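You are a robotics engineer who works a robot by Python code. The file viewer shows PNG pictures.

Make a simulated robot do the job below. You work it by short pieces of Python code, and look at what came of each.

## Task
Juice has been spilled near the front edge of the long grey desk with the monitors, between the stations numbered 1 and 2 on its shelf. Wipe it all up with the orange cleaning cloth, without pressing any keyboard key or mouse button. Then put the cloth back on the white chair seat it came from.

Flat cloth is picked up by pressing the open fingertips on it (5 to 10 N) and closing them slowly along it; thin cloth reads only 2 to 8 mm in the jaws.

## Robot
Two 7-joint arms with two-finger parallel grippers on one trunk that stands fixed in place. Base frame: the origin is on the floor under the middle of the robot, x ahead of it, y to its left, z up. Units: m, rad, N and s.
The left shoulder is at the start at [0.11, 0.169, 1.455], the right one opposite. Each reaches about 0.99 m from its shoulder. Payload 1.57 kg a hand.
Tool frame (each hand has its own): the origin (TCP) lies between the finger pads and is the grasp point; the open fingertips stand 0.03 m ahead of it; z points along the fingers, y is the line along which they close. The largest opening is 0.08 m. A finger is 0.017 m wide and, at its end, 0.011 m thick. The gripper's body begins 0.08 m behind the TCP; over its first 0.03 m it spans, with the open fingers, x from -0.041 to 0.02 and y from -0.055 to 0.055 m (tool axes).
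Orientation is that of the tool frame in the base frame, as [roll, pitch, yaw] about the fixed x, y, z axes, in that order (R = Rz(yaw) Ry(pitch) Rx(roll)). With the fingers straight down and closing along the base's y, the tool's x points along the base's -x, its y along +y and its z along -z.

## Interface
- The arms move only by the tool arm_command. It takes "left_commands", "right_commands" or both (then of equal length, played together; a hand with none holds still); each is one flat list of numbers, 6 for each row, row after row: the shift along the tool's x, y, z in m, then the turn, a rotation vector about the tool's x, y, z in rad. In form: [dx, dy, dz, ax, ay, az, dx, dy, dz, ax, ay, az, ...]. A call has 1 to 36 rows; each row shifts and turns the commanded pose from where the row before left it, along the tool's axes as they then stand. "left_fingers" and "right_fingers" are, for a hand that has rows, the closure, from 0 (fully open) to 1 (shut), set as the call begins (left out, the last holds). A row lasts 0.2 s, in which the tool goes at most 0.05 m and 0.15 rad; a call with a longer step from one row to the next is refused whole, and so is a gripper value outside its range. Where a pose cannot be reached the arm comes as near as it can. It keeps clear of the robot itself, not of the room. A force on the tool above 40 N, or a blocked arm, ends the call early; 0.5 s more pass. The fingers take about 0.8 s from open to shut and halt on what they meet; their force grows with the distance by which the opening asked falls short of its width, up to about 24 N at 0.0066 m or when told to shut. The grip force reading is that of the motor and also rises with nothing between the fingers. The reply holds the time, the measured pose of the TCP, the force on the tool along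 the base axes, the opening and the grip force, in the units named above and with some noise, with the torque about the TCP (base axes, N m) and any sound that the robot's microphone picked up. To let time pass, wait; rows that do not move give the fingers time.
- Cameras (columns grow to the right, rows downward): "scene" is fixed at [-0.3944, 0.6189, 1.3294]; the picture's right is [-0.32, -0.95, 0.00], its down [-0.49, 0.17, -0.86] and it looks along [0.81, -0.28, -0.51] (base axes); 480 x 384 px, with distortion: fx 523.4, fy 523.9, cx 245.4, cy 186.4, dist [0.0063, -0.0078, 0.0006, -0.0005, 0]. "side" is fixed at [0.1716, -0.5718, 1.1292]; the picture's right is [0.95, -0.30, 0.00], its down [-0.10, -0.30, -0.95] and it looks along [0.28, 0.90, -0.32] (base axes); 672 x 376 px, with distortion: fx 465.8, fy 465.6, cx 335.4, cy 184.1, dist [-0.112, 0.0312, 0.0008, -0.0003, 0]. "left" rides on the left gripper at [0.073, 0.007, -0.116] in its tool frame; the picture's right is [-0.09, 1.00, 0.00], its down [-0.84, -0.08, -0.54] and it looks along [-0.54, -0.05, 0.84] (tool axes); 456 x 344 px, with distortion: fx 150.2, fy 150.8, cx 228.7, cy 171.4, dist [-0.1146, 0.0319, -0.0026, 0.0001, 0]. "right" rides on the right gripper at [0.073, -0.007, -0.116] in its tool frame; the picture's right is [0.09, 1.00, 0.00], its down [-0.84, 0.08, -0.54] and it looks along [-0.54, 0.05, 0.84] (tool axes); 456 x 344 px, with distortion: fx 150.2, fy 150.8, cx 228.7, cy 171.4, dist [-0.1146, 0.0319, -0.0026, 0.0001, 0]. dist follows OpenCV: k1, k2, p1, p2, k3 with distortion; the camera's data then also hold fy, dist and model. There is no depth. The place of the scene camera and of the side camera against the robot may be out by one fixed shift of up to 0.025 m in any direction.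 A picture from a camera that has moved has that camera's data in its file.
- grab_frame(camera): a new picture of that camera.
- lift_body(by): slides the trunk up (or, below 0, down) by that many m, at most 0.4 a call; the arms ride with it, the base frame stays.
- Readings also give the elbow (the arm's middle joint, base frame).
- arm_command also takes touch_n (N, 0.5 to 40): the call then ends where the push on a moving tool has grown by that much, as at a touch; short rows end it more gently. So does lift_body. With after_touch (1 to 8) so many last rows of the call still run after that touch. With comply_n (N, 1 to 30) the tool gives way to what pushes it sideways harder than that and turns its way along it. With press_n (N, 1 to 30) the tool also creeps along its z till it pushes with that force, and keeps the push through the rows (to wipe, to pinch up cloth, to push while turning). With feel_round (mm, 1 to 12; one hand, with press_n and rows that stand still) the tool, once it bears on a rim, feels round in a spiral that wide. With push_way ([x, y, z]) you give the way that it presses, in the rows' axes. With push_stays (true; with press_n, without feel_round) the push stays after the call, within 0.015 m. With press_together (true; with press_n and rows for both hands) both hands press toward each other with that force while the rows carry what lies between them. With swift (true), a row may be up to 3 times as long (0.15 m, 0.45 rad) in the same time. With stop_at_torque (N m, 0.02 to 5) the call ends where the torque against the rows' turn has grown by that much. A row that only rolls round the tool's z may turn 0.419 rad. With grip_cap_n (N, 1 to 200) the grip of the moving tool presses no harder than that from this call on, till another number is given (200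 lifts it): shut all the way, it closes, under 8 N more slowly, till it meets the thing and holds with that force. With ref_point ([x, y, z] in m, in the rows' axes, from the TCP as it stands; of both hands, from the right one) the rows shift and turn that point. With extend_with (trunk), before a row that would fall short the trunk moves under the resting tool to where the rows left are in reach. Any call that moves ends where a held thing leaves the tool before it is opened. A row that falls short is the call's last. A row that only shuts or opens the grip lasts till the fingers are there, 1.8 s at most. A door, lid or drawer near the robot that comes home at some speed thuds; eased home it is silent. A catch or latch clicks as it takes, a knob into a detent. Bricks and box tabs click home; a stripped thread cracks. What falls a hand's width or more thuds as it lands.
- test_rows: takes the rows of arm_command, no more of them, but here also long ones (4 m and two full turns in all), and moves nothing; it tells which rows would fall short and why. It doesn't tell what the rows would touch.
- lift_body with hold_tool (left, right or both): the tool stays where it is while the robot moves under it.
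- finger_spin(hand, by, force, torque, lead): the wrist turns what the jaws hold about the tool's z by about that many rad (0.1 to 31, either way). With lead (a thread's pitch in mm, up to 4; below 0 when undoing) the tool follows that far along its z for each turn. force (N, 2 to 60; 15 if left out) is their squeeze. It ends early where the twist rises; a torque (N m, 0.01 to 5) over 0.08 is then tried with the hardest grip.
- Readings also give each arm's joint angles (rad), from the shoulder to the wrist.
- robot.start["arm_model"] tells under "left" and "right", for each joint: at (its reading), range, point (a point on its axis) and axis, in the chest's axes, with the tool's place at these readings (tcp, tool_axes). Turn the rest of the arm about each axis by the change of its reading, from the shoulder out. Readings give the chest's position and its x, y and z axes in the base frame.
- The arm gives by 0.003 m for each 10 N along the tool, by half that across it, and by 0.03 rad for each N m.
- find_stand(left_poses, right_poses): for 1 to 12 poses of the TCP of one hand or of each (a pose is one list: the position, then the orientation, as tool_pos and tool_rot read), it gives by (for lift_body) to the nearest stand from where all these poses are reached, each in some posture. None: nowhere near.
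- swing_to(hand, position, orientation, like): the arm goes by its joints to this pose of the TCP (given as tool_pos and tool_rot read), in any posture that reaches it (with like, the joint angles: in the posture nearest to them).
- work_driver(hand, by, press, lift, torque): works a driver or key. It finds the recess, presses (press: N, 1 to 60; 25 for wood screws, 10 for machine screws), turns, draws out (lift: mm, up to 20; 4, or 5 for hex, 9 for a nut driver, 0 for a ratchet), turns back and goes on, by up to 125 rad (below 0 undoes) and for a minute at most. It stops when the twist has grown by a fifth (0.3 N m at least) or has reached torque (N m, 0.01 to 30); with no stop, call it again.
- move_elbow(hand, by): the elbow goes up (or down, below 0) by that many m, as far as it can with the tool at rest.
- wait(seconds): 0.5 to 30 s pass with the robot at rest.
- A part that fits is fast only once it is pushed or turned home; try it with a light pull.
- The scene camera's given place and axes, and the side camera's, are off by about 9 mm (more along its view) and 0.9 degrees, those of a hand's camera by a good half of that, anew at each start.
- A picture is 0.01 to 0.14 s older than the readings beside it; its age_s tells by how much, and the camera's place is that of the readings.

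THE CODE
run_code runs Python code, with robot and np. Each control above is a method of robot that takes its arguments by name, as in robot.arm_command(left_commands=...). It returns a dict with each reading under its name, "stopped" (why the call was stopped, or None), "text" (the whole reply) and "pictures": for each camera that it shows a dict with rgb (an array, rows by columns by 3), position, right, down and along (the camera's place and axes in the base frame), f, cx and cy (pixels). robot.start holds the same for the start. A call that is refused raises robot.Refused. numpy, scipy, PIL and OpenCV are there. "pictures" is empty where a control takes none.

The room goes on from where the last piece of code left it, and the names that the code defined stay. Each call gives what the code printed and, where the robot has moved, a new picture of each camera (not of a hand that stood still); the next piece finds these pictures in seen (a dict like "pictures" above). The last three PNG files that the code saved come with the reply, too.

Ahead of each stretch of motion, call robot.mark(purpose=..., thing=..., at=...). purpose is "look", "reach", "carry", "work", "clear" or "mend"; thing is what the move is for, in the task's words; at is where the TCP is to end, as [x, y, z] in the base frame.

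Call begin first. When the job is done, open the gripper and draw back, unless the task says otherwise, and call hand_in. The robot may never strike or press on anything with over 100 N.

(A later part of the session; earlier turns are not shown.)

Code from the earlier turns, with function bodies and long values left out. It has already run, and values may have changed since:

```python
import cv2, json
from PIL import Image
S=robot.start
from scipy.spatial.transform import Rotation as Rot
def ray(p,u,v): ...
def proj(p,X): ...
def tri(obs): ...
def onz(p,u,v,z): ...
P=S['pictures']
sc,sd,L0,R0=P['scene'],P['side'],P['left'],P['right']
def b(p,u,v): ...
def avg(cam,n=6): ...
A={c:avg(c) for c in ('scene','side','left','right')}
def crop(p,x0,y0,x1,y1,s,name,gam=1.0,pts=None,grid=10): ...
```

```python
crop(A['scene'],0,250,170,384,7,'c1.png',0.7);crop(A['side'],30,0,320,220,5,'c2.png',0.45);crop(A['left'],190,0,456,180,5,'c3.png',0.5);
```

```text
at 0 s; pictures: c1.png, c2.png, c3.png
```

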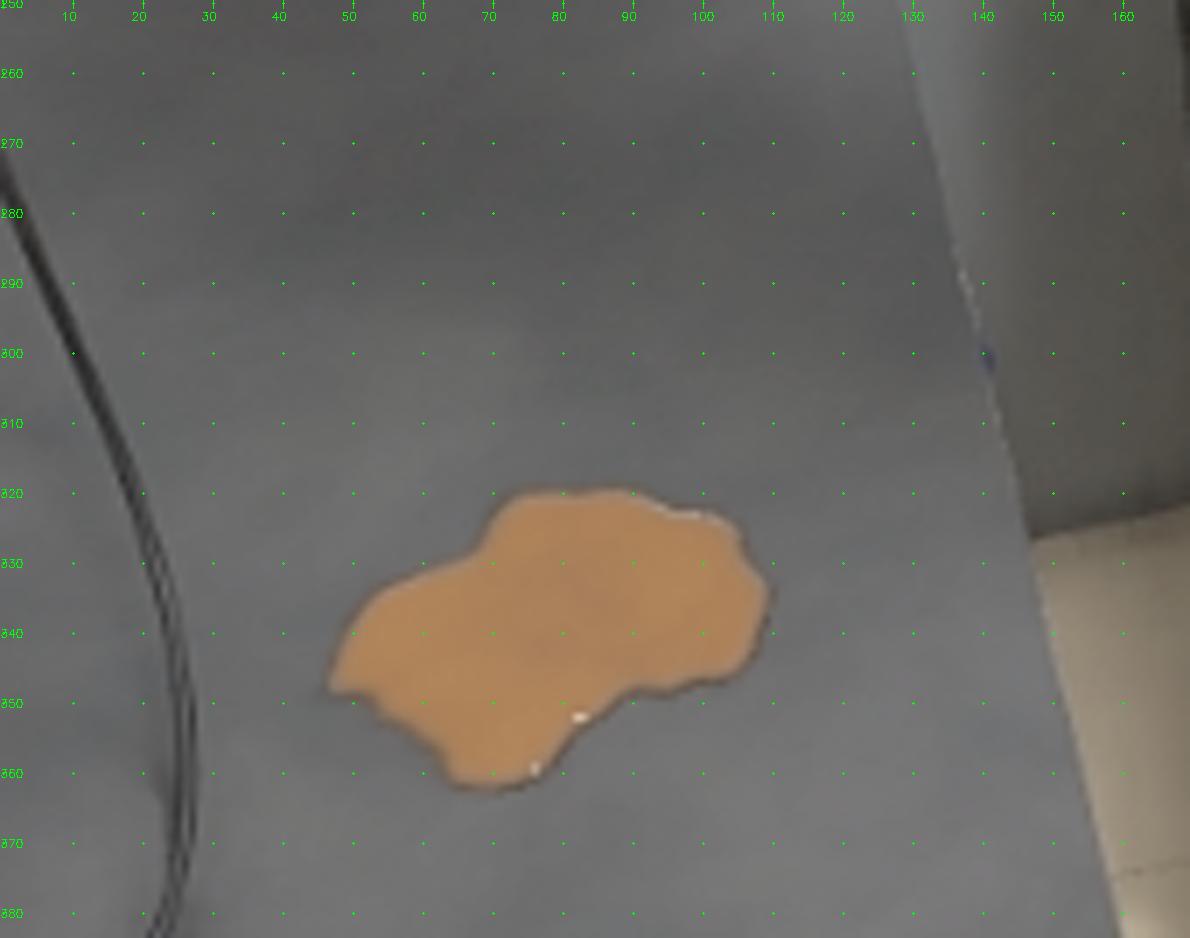

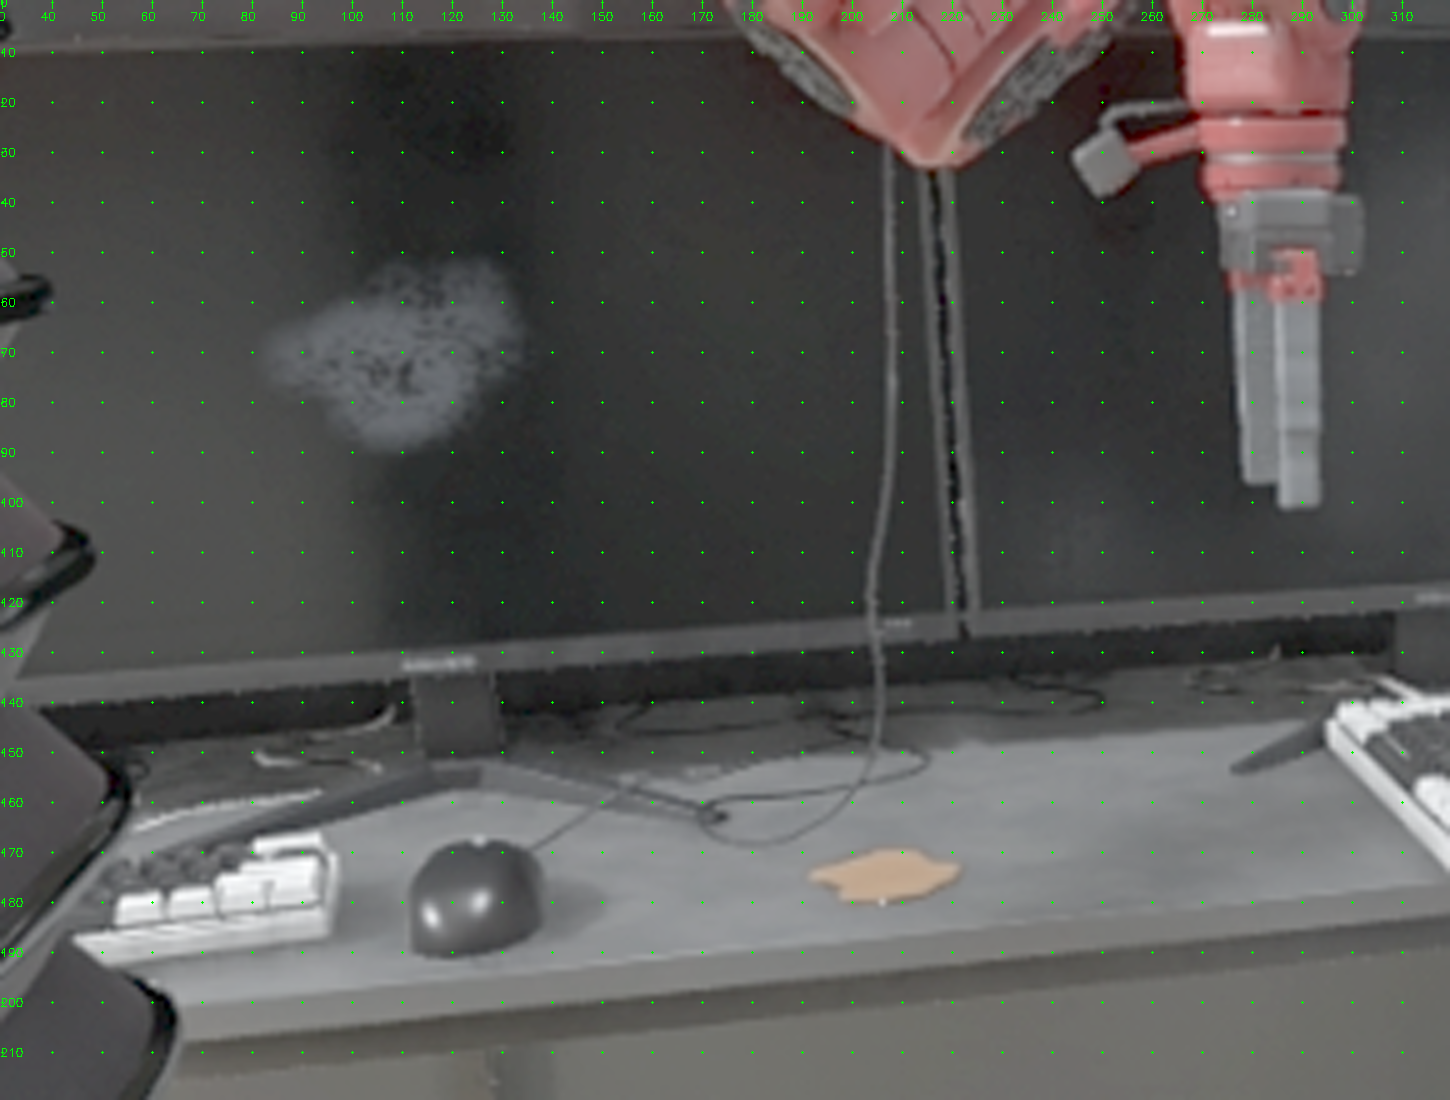

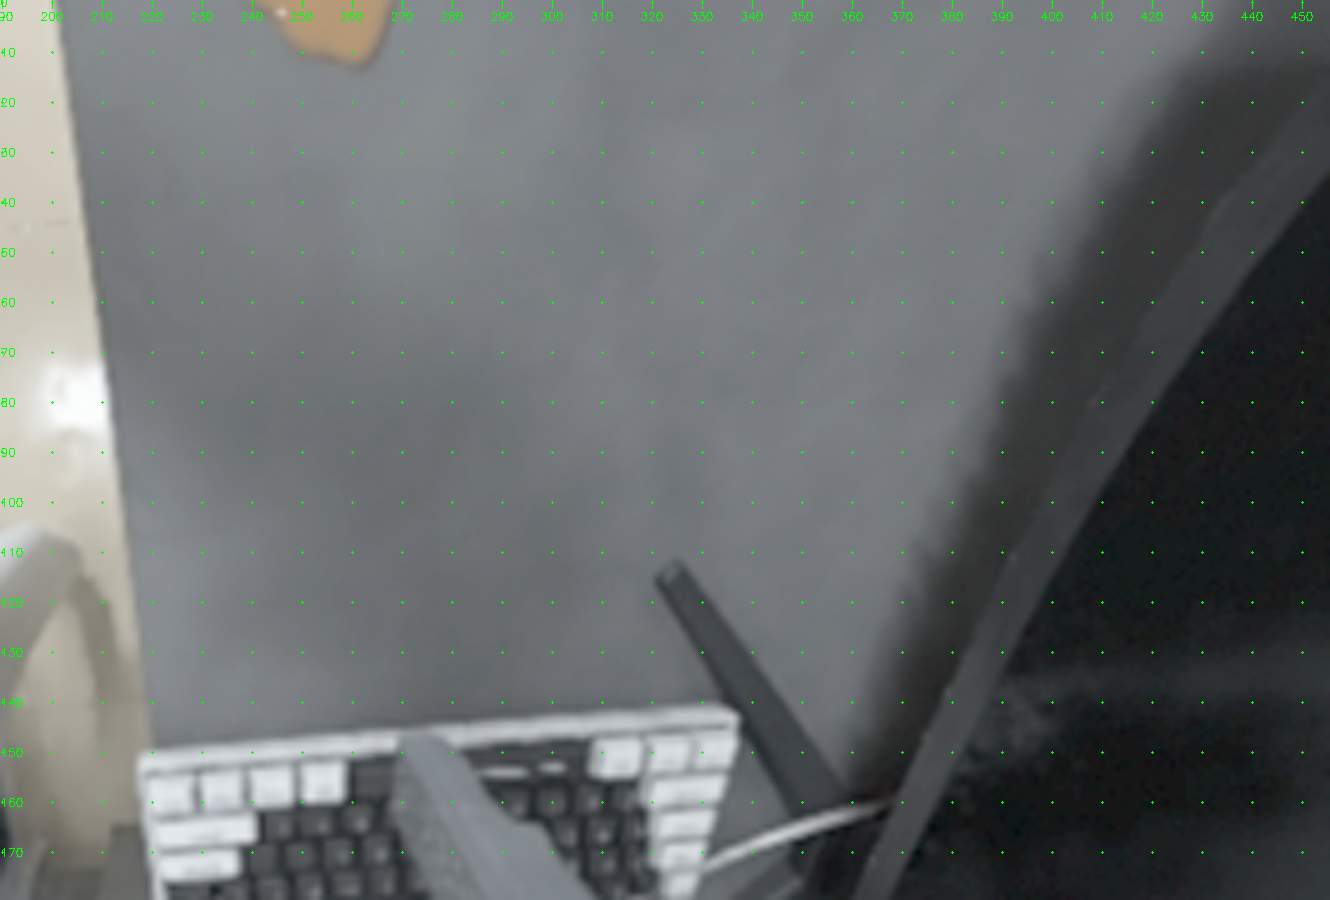

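```python
from scipy.optimize import least_squares
def Rm(rpy): return Rot.from_euler('xyz',rpy).as_matrix()
def adj(p,d):
    q=dict(p);R=Rot.from_rotvec(d[3:]).as_matrix()
    q['position']=p['position']+d[:3]
    for k in('right','down','along'): q[k]=R@p[k]
    return q
TL=(np.array(S['left_tool_pos']),Rm(S['left_tool_rot']));TR=(np.array(S['right_tool_pos']),Rm(S['right_tool_rot']))
def tp(T,v): return T[0]+T[1]@np.array(v)
known=[('scene',tp(TL,[.0075,.0455,.03]),(67,152.3)),('scene',tp(TL,[.0075,-.0455,.03]),(125.3,144.8)),
('side',tp(TL,[0,.041,.03]),(282.3,96.3)),('side',tp(TL,[0,-.05,.03]),(289.5,101)),
('side',tp(TR,[0,.0455,.03]),(458,112)),('side',tp(TR,[0,-.0455,.03]),(486.8,121.2)),
('scene',tp(TR,[.0075,.0455,.03]),(294,67)),
('left',tp(TL,[.0075,.0455,.03]),(274,146)),('left',tp(TL,[.0075,-.0455,.03]),(185,154)),
('right',tp(TR,[.0075,.0455,.03]),(266,151.5)),]
pts={'tip':{'scene':(204.6,217.8),'left':(165.8,163.8),'right':(326.3,90.8)},
'nl':{'scene':(232.5,223.5),'left':(144.3,148.5),'right':(324.3,60.8),'side':(347,225.5)},
'nr':{'scene':(269,227.5),'left':(119.5,142.5),'right':(298,44),'side':(347.5,246)},
'fl':{'scene':(227,188.3),'left':(150.5,187),'right':(295.5,117.7)},
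'topl':{'scene':(229.8,215.3),'right':(317.5,75),'side':(361.7,224.5),'left':(146,157)},
'b1':{'scene':(305,185.3),'left':(103.5,184.7),'right':(229,102),'side':(448,271.3)},
'b2':{'scene':(289.8,175),'left':(114.5,196.3),'right':(231.7,122),'side':(470,263)},
'kb':{'scene':(123.5,215),'side':(321,170.5),'left':(217.5,152)},
'kb2':{'side':(295,144.5),'left':(337,143)},
'kb3':{'scene':(116.5,188.5),'side':(356.7,165.5),'right':(397,119.5)},
'wheel':{'scene':(48.5,148.3),'side':(407,144),'left':(266.7,233.2)},
'foot':{'side':(276.3,153.3),'left':(323,113)},
'dc':{'scene':(100,135.3),'side':(458.7,163.5),'left':(233.7,244.5),'right':(336,203.5)},
'sp':{'scene':(73,320.5),'left':(262,13),'side':(221.5,173.5)},
}
cams=['scene','side','left','right']
X0=np.array([tri([(A[c],*uv) for c,uv in o.items()])[0] for o in pts.values()])
def mk(x): return {c:adj(A[c],x[3+6*i:9+6*i]+(np.r_[x[:3],0,0,0] if i<2 else 0)) for i,c in enumerate(cams)}
def res(x):
    C=mk(x);r=[x[:3]/.013]
    for i in range(4):
        k=1 if i<2 else .55
        r+= [x[3+6*i:6+6*i]/(.006*k),x[6+6*i:9+6*i]/(.009*k)]
    for c,X,uv in known: r.append((proj(C[c],X)[0]-uv)/1.)
    for X,o in zip(x[27:].reshape(-1,3),pts.values()):
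        for c,uv in o.items(): r.append((proj(C[c],X)[0]-uv)/.8)
    return np.concatenate(r)
sol=least_squares(res,np.r_[np.zeros(27),X0.ravel()],loss='soft_l1')
x=sol.x;C=mk(x);print(x[:3],x[3:27].reshape(4,6));print(res(x).round(1))
for k,X in zip(pts,x[27:].reshape(-1,3)):print(k,X)
```

```text
[ 0.0019 -0.0123  0.0024] [[ 0.0034 -0.0037  0.     -0.0177 -0.0065 -0.0018]
 [-0.0028  0.0013  0.0005 -0.0082  0.002  -0.0122]
 [ 0.0017 -0.0006 -0.0047  0.0029  0.0045 -0.0015]
 [-0.0033  0.0015  0.0101  0.0078 -0.0023  0.0024]]
[ 0.1 -0.9  0.2  0.6 -0.6  0.  -2.  -0.7 -0.2 -0.5  0.2  0.1 -0.9  0.2
 -1.4  0.5 -0.2 -1.4  0.6  0.9 -0.3 -1.   0.5  3.1  1.6 -0.5  0.5 -0.
  0.  -0.4  0.2 -0.1 -0.4  0.4  0.1 -1.  -0.4  0.5  0.   0.9  0.1 -0.6
  0.3  0.2  0.1  0.4 -0.3  0.1 -0.5  0.5 -0.5 -0.2 -0.1 -0.6 -0.3 -0.6
 -0.1 -0.1  0.1 -0.2  0.3 -0.1 -0.1  0.1 -0.8 -0.8  0.3 -0.2 -0.5 -0.
 -0.1  0.6  1.  -0.3 -1.2  0.1 -0.3  0.1  0.  -0.9  0.6  0.2  1.5 -0.6
 -0.  -0.  -0.3 -0.3 -0.6  0.4 -0.1  0.2  0.2 -0.  -0.2 -0.1  0.5 -0.1
 -0.1 -0.2 -0.3 -0.2  0.4 -0.2 -0.   0.3 -0.1  0.  -0.2  0.5  0.1  0.
  1.2  1.1  1.  -0.1 -0.2 -0.2  0.3 -0.   0.1  0.1 -0.   0.  -0.1  0.1
  0.9  0.7 -0.6 -0.5 -0.6  1.   0.5  0.4  0.3  0.3 -0.   0.4 -0.4]
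tip [0.5575 0.3649 0.6839]
nl [0.4931 0.3216 0.7009]
nr [0.4679 0.2465 0.691 ]
fl [0.6366 0.2886 0.7014]
topl [0.5251 0.3162 0.7006]
b1 [0.6196 0.0933 0.6849]
b2 [0.6776 0.1076 0.6851]
kb [0.498  0.5434 0.7638]
kb2 [0.4989 0.8383 0.7646]
kb3 [0.5988 0.5433 0.7665]
wheel [0.8133 0.6745 0.7802]
foot [0.4279 0.7925 0.7531]
dc [0.9256 0.5496 0.745 ]
sp [0.2491 0.6529 0.7488]
at 0 s; pictures: none, as the robot has not moved
```

```python
def ortho(p,xr,yr,z,ppm=2000,gam=.7,g=.05):
    xs=np.arange(xr[1],xr[0],-1/ppm);ys=np.arange(yr[1],yr[0],-1/ppm)
    Y,X=np.meshgrid(ys,xs);W=np.stack([X.ravel(),Y.ravel(),np.full(X.size,z)],1)
    Wc=W-p['position'];zc=Wc@p['along'];a=Wc@p['right']/zc;bb=Wc@p['down']/zc
    k1,k2,p1,p2,k3=p['dist'];r2=a*a+bb*bb;f=1+k1*r2+k2*r2*r2
    u=p['f']*(a*f+2*p1*a*bb+p2*(r2+2*a*a))+p['cx'];v=p['fy']*(bb*f+p1*(r2+2*bb*bb)+2*p2*a*bb)+p['cy']
    u[zc<=0.01]=-10
    im=cv2.remap(p['rgb'],u.reshape(X.shape).astype('f4'),v.reshape(X.shape).astype('f4'),cv2.INTER_CUBIC)
    im=(255*(im/255.)**gam).astype(np.uint8)
    for xx in np.arange(np.ceil(xr[0]/g)*g,xr[1],g):
        r=int((xr[1]-xx)*ppm);cv2.putText(im,f'{xx:.2f}',(0,r+4),0,.4,(0,255,0),1)
        for yy in np.arange(np.ceil(yr[0]/g)*g,yr[1],g):
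            c=int((yr[1]-yy)*ppm);cv2.circle(im,(c,r),2,(0,255,0),-1);cv2.putText(im,f'{yy:.2f}',(c-15,12),0,.4,(0,255,0),1)
    return im
Image.fromarray(np.hstack([ortho(C[c],(-.25,.65),(.5,1.05),.748,1000,.55) for c in('scene','side','left')])).save('c1.png')
Image.fromarray(np.hstack([ortho(C[c],(.4,.75),(.12,.42),.70,1800) for c in('scene','right','left')])).save('c2.png')
# cable: scene rays against side curve
sidec=np.array([(207,30),(208,60),(208,85),(206,105),(204,118),(205,132),(205.5,145),(203,154),(198,161),(191,166.5),(182,168.3),(173,166.5),(169.5,162)])
for uv in [(0,273),(10,298),(20,323),(25,345),(26,365),(22,383)]:
    o,d=ray(C['scene'],*uv);ts=np.arange(.3,1.2,.002);W=o+ts[:,None]*d;q=proj(C['side'],W)
    dense=np.concatenate([np.linspace(sidec[i],sidec[i+1],30) for i in range(len(sidec)-1)])
    e=np.linalg.norm(q[:,None]-dense[None],axis=2).min(1);i=e.argmin();print(uv,W[i],q[i],e[i])
```

```text
(0, 273) [0.2166 0.7264 0.8863] [203.8925 119.1459] 0.25232651630353875
(10, 298) [0.2166 0.7229 0.8423] [205.2881 134.9712] 0.2362899192473362
(20, 323) [0.2096 0.7179 0.8016] [204.0596 149.8191] 0.15864036586353397
(25, 345) [0.1936 0.716  0.7748] [199.1013 159.7063] 0.168345433916143
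(26, 365) [0.1721 0.7173 0.7591] [191.7777 165.6892] 0.1949206564887608
(22, 383) [0.1489 0.7231 0.7521] [183.5227 168.2516] 0.26354163375237505
at 0 s; pictures: c1.png, c2.png
```

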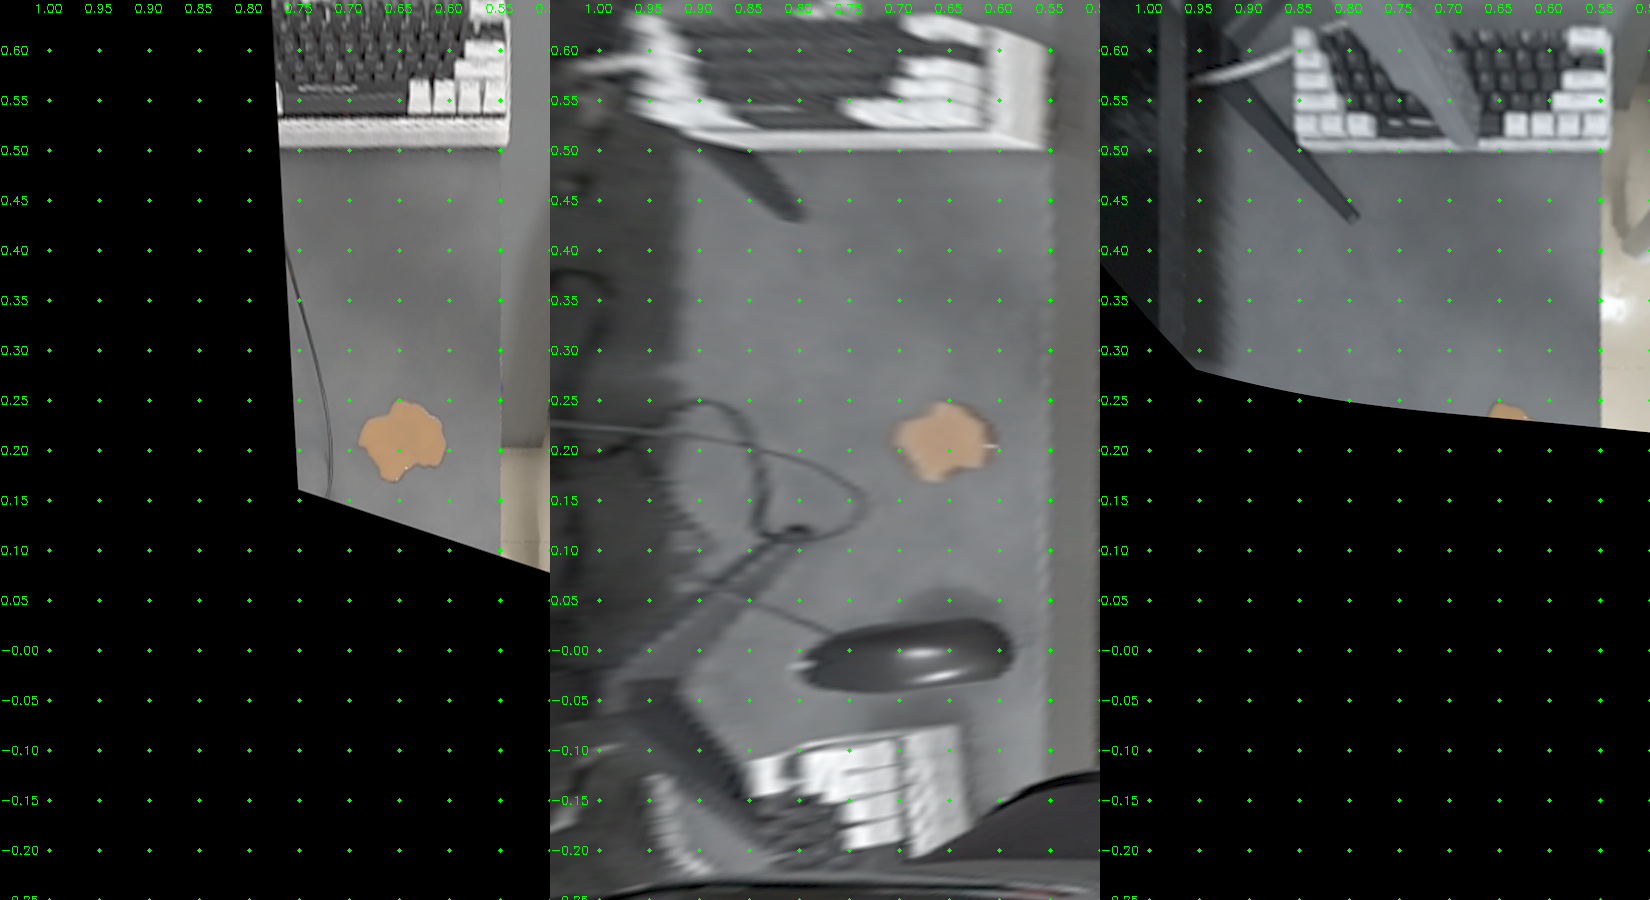

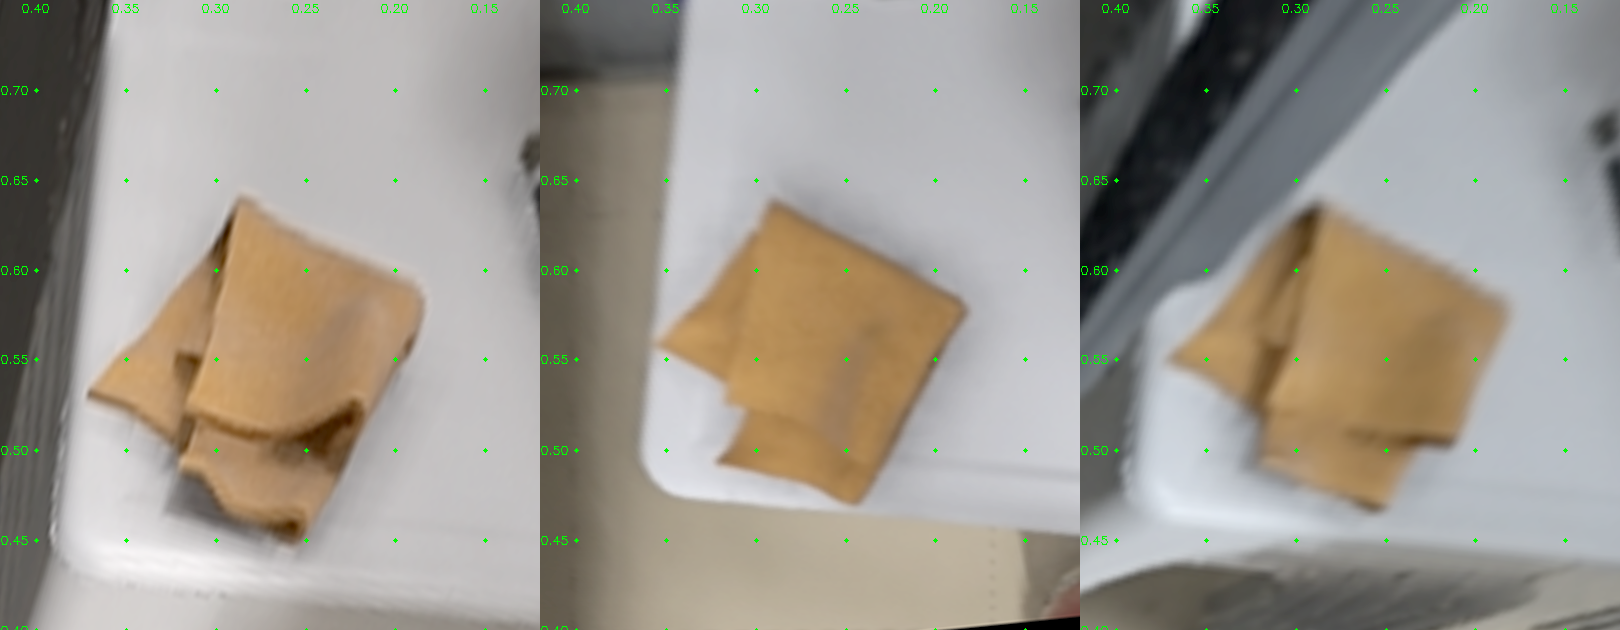

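```python
Rd=np.diag([-1.,1,-1])
def Ry(deg): return Rot.from_euler('z',deg,degrees=True).as_matrix()@Rd
def rpy(R): return Rot.from_matrix(R).as_euler('xyz').tolist()
def pose(p,R): return list(map(float,p))+rpy(R)
def rows_from(T0,path):
    out=[];p,R=T0
    for q,Q in path:
        out+=list(R.T@(np.array(q)-p))+list(Rot.from_matrix(R.T@Q).as_rotvec());p,R=np.array(q),Q
    return [float(v) for v in out]
ps=[pose([.555,.26,.71],Ry(68)),pose([.555,.26,.9],Ry(68)),pose([.35,.5,.93],Ry(80)),pose([.3,.645,.9],Ry(90)),pose([.3,.645,.78],Ry(90)),pose([.13,.645,.78],Ry(90)),pose([.13,.62,.9],Ry(90))]
print(robot.find_stand(left_poses=ps))
for p in ps: print(p[:3],robot.find_stand(left_poses=[p])['text'])
print(robot.test_rows(left_commands=rows_from(TL,[([.53,.33,.9],Ry(55)),([.555,.26,.8],Ry(68)),([.555,.26,.71],Ry(68)),([.555,.26,.9],Ry(68)),([.3,.645,.9],Ry(90)),([.3,.645,.78],Ry(90)),([.13,.645,.78],Ry(90))])))
```

```text
{'stopped': None, 'text': 'by: 0.0', 'by': 0.0, 'pictures': {}}
[0.555, 0.26, 0.71] by: -0.2
[0.555, 0.26, 0.9] by: 0.0
[0.35, 0.5, 0.93] by: 0.0
[0.3, 0.645, 0.9] by: 0.0
[0.3, 0.645, 0.78] by: -0.2
[0.13, 0.645, 0.78] by: -0.1
[0.13, 0.62, 0.9] by: 0.0
{'stopped': None, 'text': 'every row is in reach', 'every row is in reach': '', 'pictures': {}}
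at 0 s; pictures: scene, side
```

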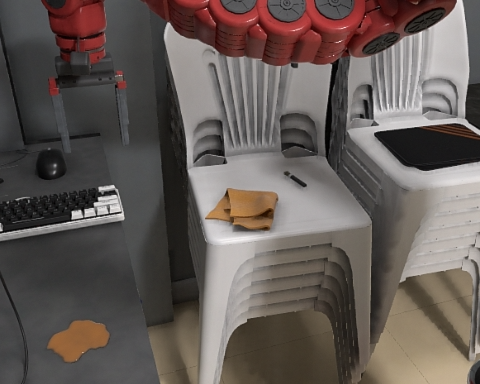

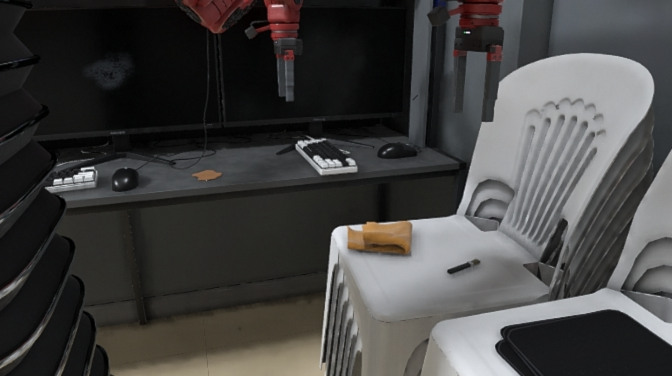

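```python
AM=S['arm_model']
def fk(hand,q,chest=None,dz=0):
    m=AM[hand];R=np.eye(3);t=np.zeros(3);P=[]
    for a,pt,q0,qi in zip(m['axis'],m['point'],m['at'],q):
        pt=np.array(pt);P.append(R@pt+t)
        Ri=Rot.from_rotvec(np.array(a)*(qi-q0)).as_matrix()
        t=R@(pt-Ri@pt)+t;R=R@Ri
    cp=np.array(S['chest position'])+[0,0,dz];CA=np.array(S['chest axes']).T
    return cp+CA@(R@np.array(m['tcp'])+t),CA@R@np.array(m['tool_axes']).T,np.array([cp+CA@p for p in P])
print(fk('left',S['left_joint angles']));print(fk('right',S['right_joint angles']))
for z in (.70,.68,.66,.64,.62):
    print(z,robot.test_rows(left_commands=rows_from(TL,[([.53,.33,.9],Ry(55)),([.555,.26,.8],Ry(68)),([.555,.26,z],Ry(68))]))['text'])
for z in (.76,.74,.72,.70,.68):
    print(z,robot.test_rows(left_commands=rows_from(TL,[([.3,.66,.9],Ry(90)),([.3,.66,z],Ry(90)),([.13,.66,z],Ry(90))]))['text'])
```

```text
(array([0.4124, 0.5765, 0.9879]), array([[-1.    , -0.0048,  0.0008],
       [-0.0048,  1.    , -0.003 ],
       [-0.0008, -0.003 , -1.    ]]), array([[0.1091, 0.1692, 1.4557],
       [0.1524, 0.1771, 1.2654],
       [0.2192, 0.2237, 1.1924],
       [0.2825, 0.4357, 1.2058],
       [0.3168, 0.4732, 1.2329],
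       [0.4122, 0.5772, 1.2029],
       [0.4123, 0.577 , 1.1429]]))
(array([0.6322, 0.0889, 1.0168]), array([[-1.    , -0.0013,  0.0039],
       [-0.0013,  1.    ,  0.0025],
       [-0.0039,  0.0025, -1.    ]]), array([[ 0.1091, -0.1695,  1.4558],
       [ 0.1489, -0.1129,  1.2822],
       [ 0.2273, -0.0357,  1.2551],
       [ 0.4466,  0.0257,  1.2576],
       [ 0.4981,  0.043 ,  1.2768],
       [ 0.6314,  0.0883,  1.2318],
       [ 0.6316,  0.0885,  1.1718]]))
0.7 every row is in reach
0.68 every row is in reach
0.66 every row is in reach
0.64 left hand would fall short: row 3 (row 3: the arm can't take that pose from this posture; short by 0.016 m and 0.0 rad; the last pose is in reach with the trunk moved by -0.05 m; with extend_with the robot looks for a place from which the rows are in reach)
0.62 left hand would fall short: row 3 (row 3: the arm can't take that pose from this posture; short by 0.034 m and 0.0 rad; the last pose is in reach with the trunk moved by -0.1 m; with extend_with the robot looks for a place from which the rows are in reach)
0.76 every row is in reach
0.74 left hand would fall short: row 2 (row 2: the arm can't take that pose from this posture; short by 0.005 m and 0.0 rad; another posture of the arm reaches the last pose; with extend_with the robot looks for a place from which the rows are in reach)
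0.72 left hand would fall short: row 2, 3 (row 2: the arm can't take that pose from this posture; short by 0.024 m and 0.0 rad; another posture of the arm reaches the last pose; with extend_with the robot looks for a place from which the rows are in reach)
0.7 left hand would fall short: row 2, 3 (row 2: the arm can't take that pose from this posture; short by 0.043 m and 0.0 rad; another posture of the arm reaches the last pose; with extend_with the robot looks for a place from which the rows are in reach)
0.68 left hand would fall short: row 2, 3 (row 2: the arm can't take that pose from this posture; short by 0.065 m and 0.0 rad; the last pose is in reach with the trunk moved by -0.05 m; with extend_with the robot looks for a place from which the rows are in reach)
at 0 s; pictures: scene, side
```

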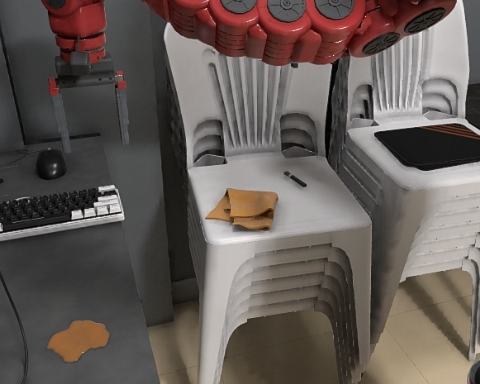

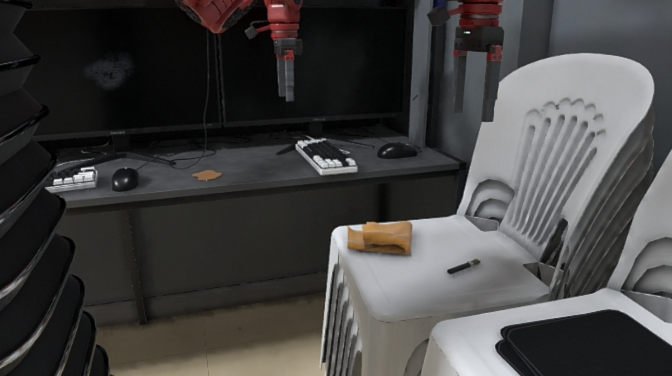

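```python
from scipy.interpolate import CubicSpline
from scipy.spatial.transform import Slerp
last=S
def cur(): return (np.array(last['left_tool_pos']),Rm(last['left_tool_rot']))
def bez(ctrl,n=400):
    from math import comb
    ctrl=np.array(ctrl,float);k=len(ctrl)-1;t=np.linspace(0,1,n)[:,None]
    return sum(comb(k,i)*t**i*(1-t)**(k-i)*ctrl[i] for i in range(k+1))
def timed(dense,R0,R1,step=.04,astep=.12,ramp=2):
    s=np.r_[0,np.cumsum(np.linalg.norm(np.diff(dense,axis=0),axis=1))]
    ang=Rot.from_matrix(R0.T@R1).magnitude()
    n=1
    while True:
        i=np.arange(n);w=np.minimum(1,np.minimum(i+1,n-i)/(ramp+1));w=w/w.sum()
        if w.max()*s[-1]<=step and w.max()*ang<=astep: break
        n+=1
    f=np.clip(np.cumsum(w),0,1);sl=Slerp([0,1],Rot.from_matrix([R0,R1]))
    return [(np.array([np.interp(a*s[-1],s,dense[:,j]) for j in range(3)]),sl(a).as_matrix()) for a in f]
def show(r):
    print({k:r[k] for k in('t','stopped','left_tool_pos','left_tool_rot','left_ft_force','left_ft_torque','left_finger_gap','left_gripper_force','left_joint angles','left_elbow','chest position') if k in r})
    ex=[k for k in r if k not in S]
    if ex: print('EXTRA',{k:r[k] for k in ex})
def go(path,T0=None,**kw):
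    global last
    last=robot.arm_command(left_commands=rows_from(T0 or cur(),path),**kw);show(last);return last
hov=[.553,.257,.79]
path=timed(bez([TL[0],[.48,.42,.97],[.553,.26,.92],hov]),TL[1],Ry(68))
print(len(path),robot.test_rows(left_commands=rows_from(TL,path))['text'])
robot.mark(purpose='reach',thing='orange cleaning cloth',at=[.553,.257,.715])
go(path,left_fingers=0.0);
H=avg('left',4);crop(H,100,20,360,260,4,'c1.png');
```

```text
13 left hand would fall short: row 1, 2, 3, 4 (row 1: joint 3, 6 at its end (1 is at the shoulder); short by 0.007 m and 0.017 rad; another posture of the arm reaches the last pose; with extend_with the robot looks for a place from which the rows are in reach)
{'t': 1.0, 'stopped': None, 'left_tool_pos': [0.4208, 0.5737, 0.9826], 'left_tool_rot': [-3.139, -0.002, -3.125], 'left_ft_force': [-0.4, 0.0, 0.1], 'left_ft_torque': [0.04, 0.01, 0.01], 'left_finger_gap': 0.08, 'left_gripper_force': 0.0, 'left_joint angles': [0.162, 0.26, 0.637, 0.246, 0.881, -0.688, -0.791], 'left_elbow': [0.285, 0.4341, 1.2044], 'chest position': [0.0028, 0.0022, 1.3702]}
EXTRA {'left hand out of reach, approached as far as the arm can': 'row 1 (row 1: joint 3, 6 at its end (1 is at the shoulder); short by 0.007 m and 0.017 rad)', "left joints allow a turn about the tool's z of": [2.094, -3.665]}
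at 1 s; pictures: scene, left, side, c1.png
```

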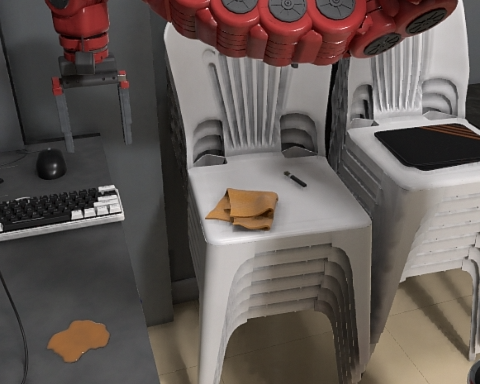

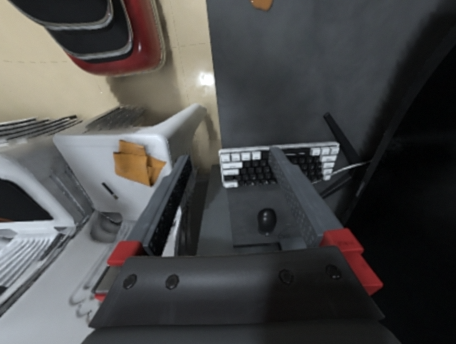

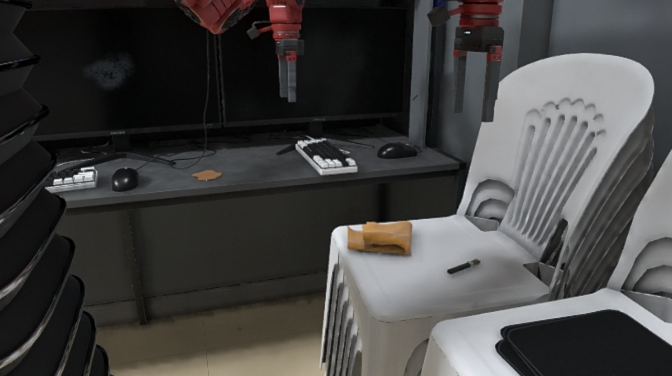

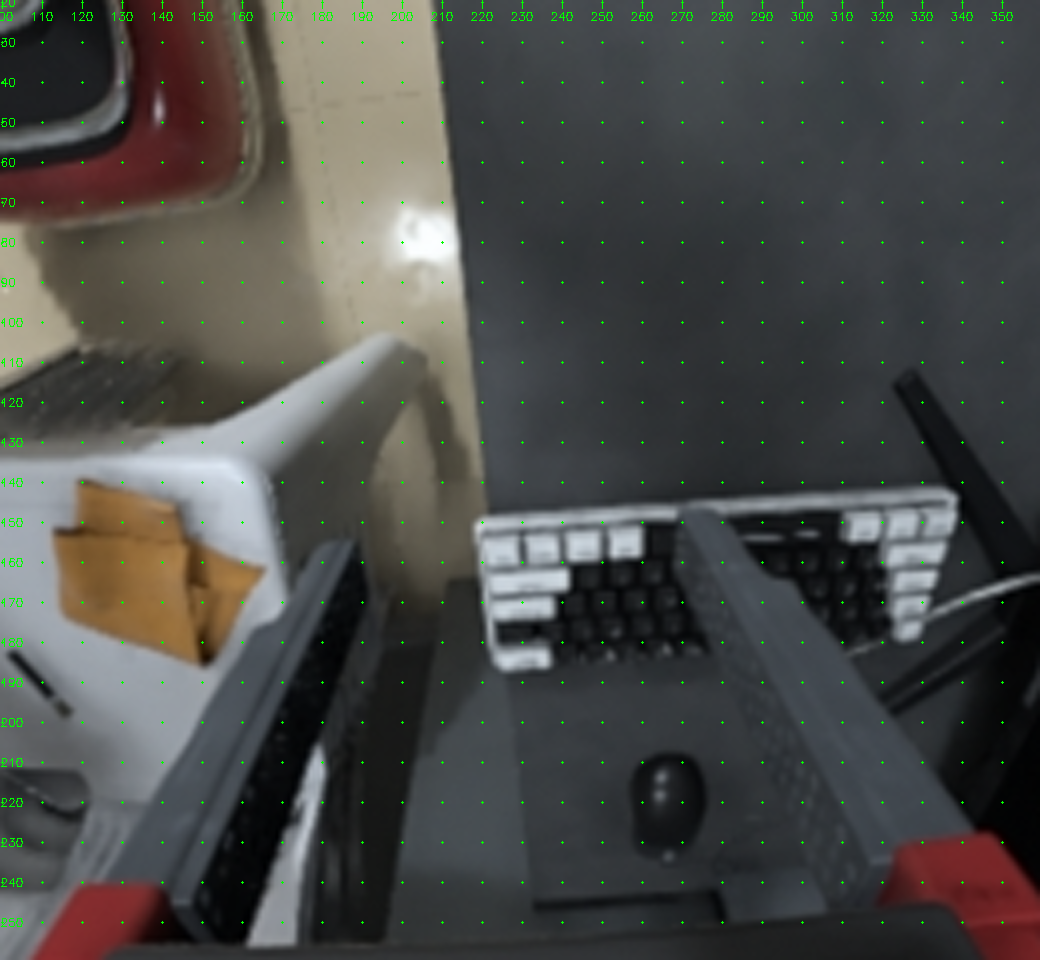

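```python
T=cur()
def test(path,T0=None): return robot.test_rows(left_commands=rows_from(T0 or cur(),path))['text']
cands={'a':[T[0],[.48,.48,.9],[.553,.28,.87],hov],'b':[T[0],[.50,.5,.92],[.553,.28,.87],hov],'c':[T[0],[.47,.53,.88],[.553,.28,.87],hov],'d':[T[0],hov]}
PP={}
for k,c in cands.items():
    PP[k]=timed(bez(c),T[1],Ry(68));print(k,len(PP[k]),test(PP[k]))
for zc in (.86,.88,.9,.93):
    carry=timed(bez([[.553,.257,.82],[.52,.33,zc],[.36,.55,zc],[.28,.645,zc]]),Ry(68),Ry(90))
    print(zc,test(PP['a']+[([.553,.257,.71],Ry(68)),([.553,.257,.82],Ry(68))]+carry+[([.28,.645,.78],Ry(90)),([.2,.645,.78],Ry(90)),([.13,.645,.78],Ry(90))]))
```

```text
a 13 every row is in reach
b 13 every row is in reach
c 13 every row is in reach
d 12 every row is in reach
0.86 every row is in reach
0.88 every row is in reach
0.9 every row is in reach
0.93 every row is in reach
at 1 s; pictures: scene, side
```

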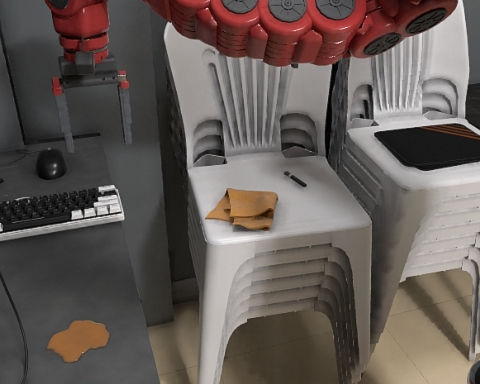

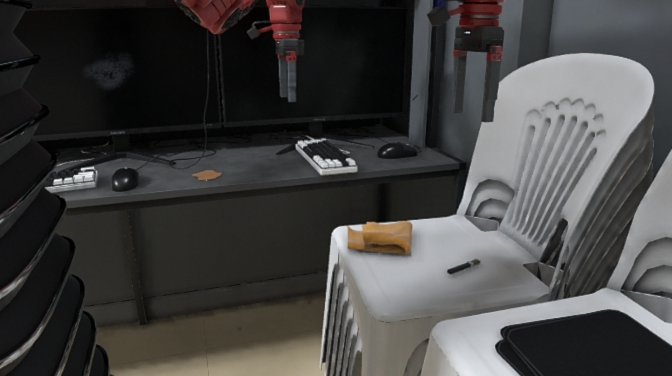

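```python
def go(path,T0=None,check=True,**kw):
    global last
    if check:
        t=test(path,T0)
        assert t=='every row is in reach',t
    last=robot.arm_command(left_commands=rows_from(T0 or cur(),path),**kw);show(last);return last
hov=[.553,.257,.775]
path=timed(bez([T[0],[.48,.48,.9],[.553,.28,.86],hov]),T[1],Ry(68))
robot.mark(purpose='reach',thing='orange cleaning cloth',at=[.553,.257,.715])
go(path,left_fingers=0.0);
H=avg('left',4);crop(H,100,20,360,260,4,'c1.png');
```

```text
{'t': 5.0, 'stopped': None, 'left_tool_pos': [0.5516, 0.2559, 0.7755], 'left_tool_rot': [3.141, 0.004, -1.952], 'left_ft_force': [-0.7, 0.4, -0.5], 'left_ft_torque': [0.01, 0.0, -0.02], 'left_finger_gap': 0.08, 'left_gripper_force': 0.0, 'left_joint angles': [-0.367, 0.131, 0.412, 0.274, 0.738, -0.541, 1.213], 'left_elbow': [0.3582, 0.2607, 1.0615], 'chest position': [0.0036, 0.0018, 1.3697]}
EXTRA {"left joints allow a turn about the tool's z of": [4.189, -1.745]}
at 5 s; pictures: scene, left, side, c1.png
```

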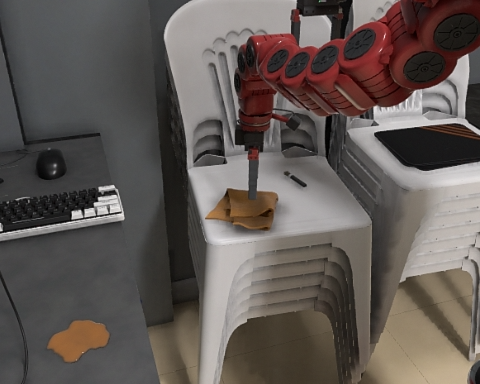

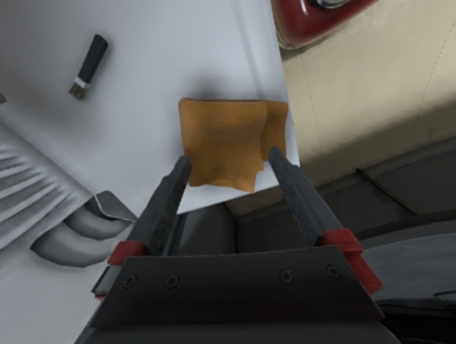

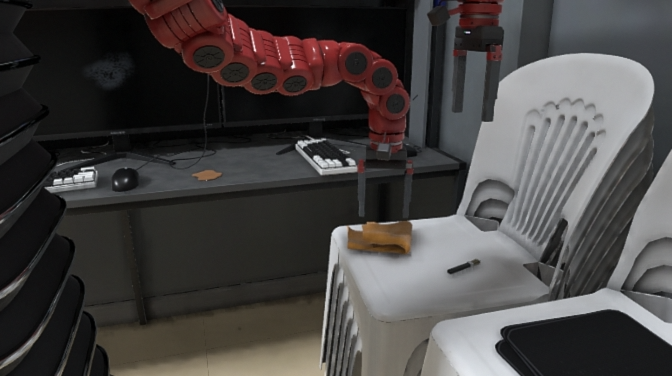

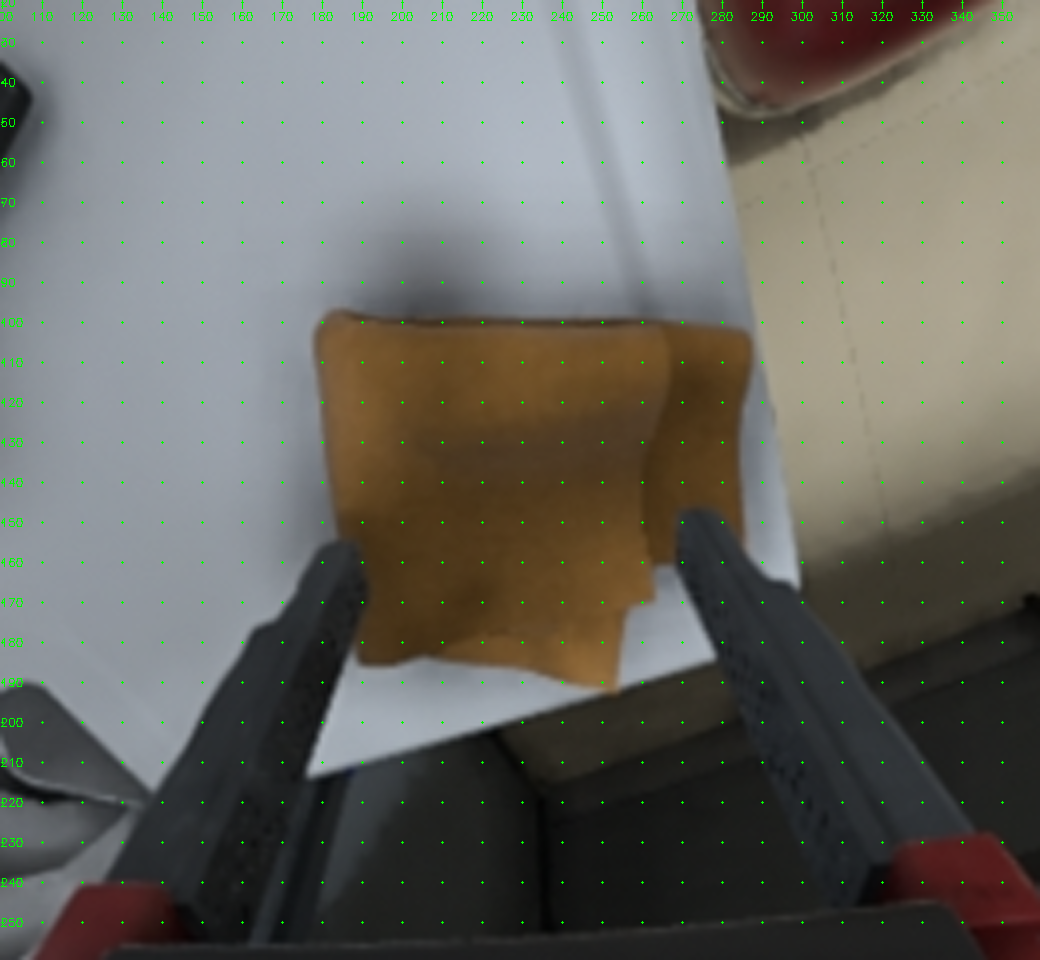

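```python
dL=x[15:21];dLt=np.r_[TL[1].T@dL[:3],TL[1].T@dL[3:]]
def cal(p,cam):
    if cam=='left':
        R=cur()[1];return adj(p,np.r_[R@dLt[:3],R@dLt[3:]])
    q=dict(C[cam]);q['rgb']=p['rgb'];return q
Hc=cal(H,'left')
for k,uv in {'tip':(254,192.5),'nr':(287.5,103),'fl':(189.5,185.5),'topl':(263,169.5),'b1':(102,38)}.items():
    print(k,tri([(Hc,*uv)]+[(C[c],*u) for c,u in pts[k].items()]))
print('top right near',tri([(Hc,265,101),(C['scene'],271,209),(C['side'],362.5,234)]))
xr,yr,ppm=(.43,.68),(.14,.39),3000
im=ortho(Hc,xr,yr,.702,ppm)
def fing(im,c,R,gap):
    for s in(1,-1):
        q=[np.array(c)+R@[a,s*(gap/2+bb),0] for a,bb in((-.0085,0),(.0085,0),(.0085,.011),(-.0085,.011))]
        cv2.polylines(im,[np.array([[(yr[1]-p[1])*ppm,(xr[1]-p[0])*ppm] for p in q]).astype(np.int32)],True,(0,0,255),2)
fing(im,[.56,.256,0],Ry(66),.068)
Image.fromarray(im).save('c1.png')
```

```text
tip (array([0.5579, 0.365 , 0.685 ]), array([0.0018, 0.0019, 0.0012, 0.0003]))
nr (array([0.468 , 0.247 , 0.6915]), array([0.0016, 0.0008, 0.0017, 0.0008, 0.0017]))
fl (array([0.6365, 0.2893, 0.7028]), array([0.003 , 0.0014, 0.0038, 0.0025]))
topl (array([0.5254, 0.3167, 0.7005]), array([0.0029, 0.0005, 0.0006, 0.0019, 0.0039]))
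b1 (array([0.6204, 0.0934, 0.685 ]), array([0.0017, 0.0017, 0.0004, 0.0008, 0.0013]))
top right near (array([0.4955, 0.2305, 0.7192]), array([0.0023, 0.0017, 0.0015]))
at 5 s; pictures: c1.png
```

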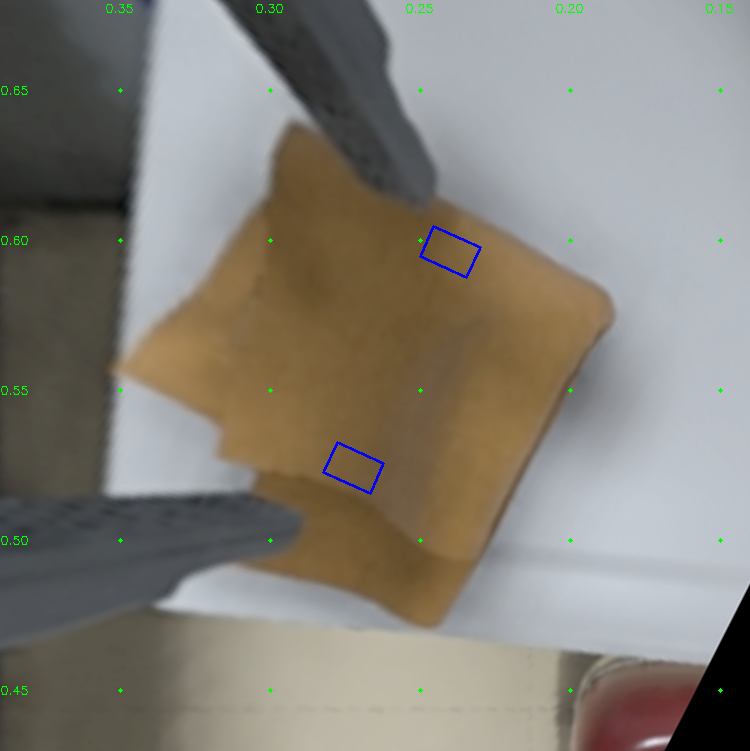

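```python
T=cur();G=np.array([.551,.258,.705]);RG=Ry(66)
n=14;sl=Slerp([0,1],Rot.from_matrix([T[1],RG]))
path=[]
for i in range(1,n+1):
    a=min(1,i/5);p=T[0]+(G-T[0])*np.array([a,a,i/n]);path.append((p,sl(a).as_matrix()))
robot.mark(purpose='reach',thing='orange cleaning cloth',at=[.551,.258,.715])
go(path,touch_n=5);print(last['text'])
crop(avg('side',3),325,170,495,290,7,'c1.png');
```

```text
{'t': 8.2, 'stopped': "stopped in row 14 (left hand): the force on the tool changed by as much as was asked; the commanded pose now lies on the row's line, as far along as the tool got", 'left_tool_pos': [0.5528, 0.2562, 0.7224], 'left_tool_rot': [-3.134, 0.0, -1.988], 'left_ft_force': [-0.2, 1.6, 3.1], 'left_ft_torque': [-0.01, -0.09, -0.01], 'left_finger_gap': 0.0797, 'left_gripper_force': 0.0, 'left_joint angles': [-0.414, 0.159, 0.367, 0.187, 0.653, -0.463, 1.047], 'left_elbow': [0.3671, 0.2406, 1.0435], 'chest position': [0.0036, 0.0017, 1.3696]}
EXTRA {"left joints allow a turn about the tool's z of": [4.014, -2.269], 'stopped in row 14 (left hand)': "the force on the tool changed by as much as was asked; the commanded pose now lies on the row's line, as far along as the tool got"}
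t: 8.2
left_tool_pos: [0.5528, 0.2562, 0.7224]
left_tool_rot: [-3.134, 0.0, -1.988]
left_ft_force: [-0.2, 1.6, 3.1]
left_ft_torque: [-0.01, -0.09, -0.01]
left_finger_gap: 0.0797
left_gripper_force: 0.0
left_joint angles: [-0.414, 0.159, 0.367, 0.187, 0.653, -0.463, 1.047]
left_elbow: [0.3671, 0.2406, 1.0435]
right_tool_pos: [0.636, 0.0902, 1.0148]
right_tool_rot: [-3.138, -0.001, -3.139]
right_ft_force: [-0.2, 0.2, -0.2]
right_ft_torque: [0.01, 0.01, -0.01]
right_finger_gap: 0.0799
right_gripper_force: 0.1
right_joint angles: [-0.956, 0.443, 0.347, 0.131, 0.161, -0.635, 0.326]
right_elbow: [0.4454, 0.029, 1.259]
left joints allow a turn about the tool's z of: [4.014, -2.269]
trunk travel left (down, up): [-0.769, 0.121]
chest position: [0.0036, 0.0017, 1.3696]
chest axes: [[1.0, 0.0, -0.0029], [0.0, 1.0, -0.0009], [0.0029, 0.0009, 1.0]]
stopped in row 14 (left hand): the force on the tool changed by as much as was asked; the commanded pose now lies on the row's line, as far along as the tool got
at 8 s; pictures: scene, left, side, c1.png
```

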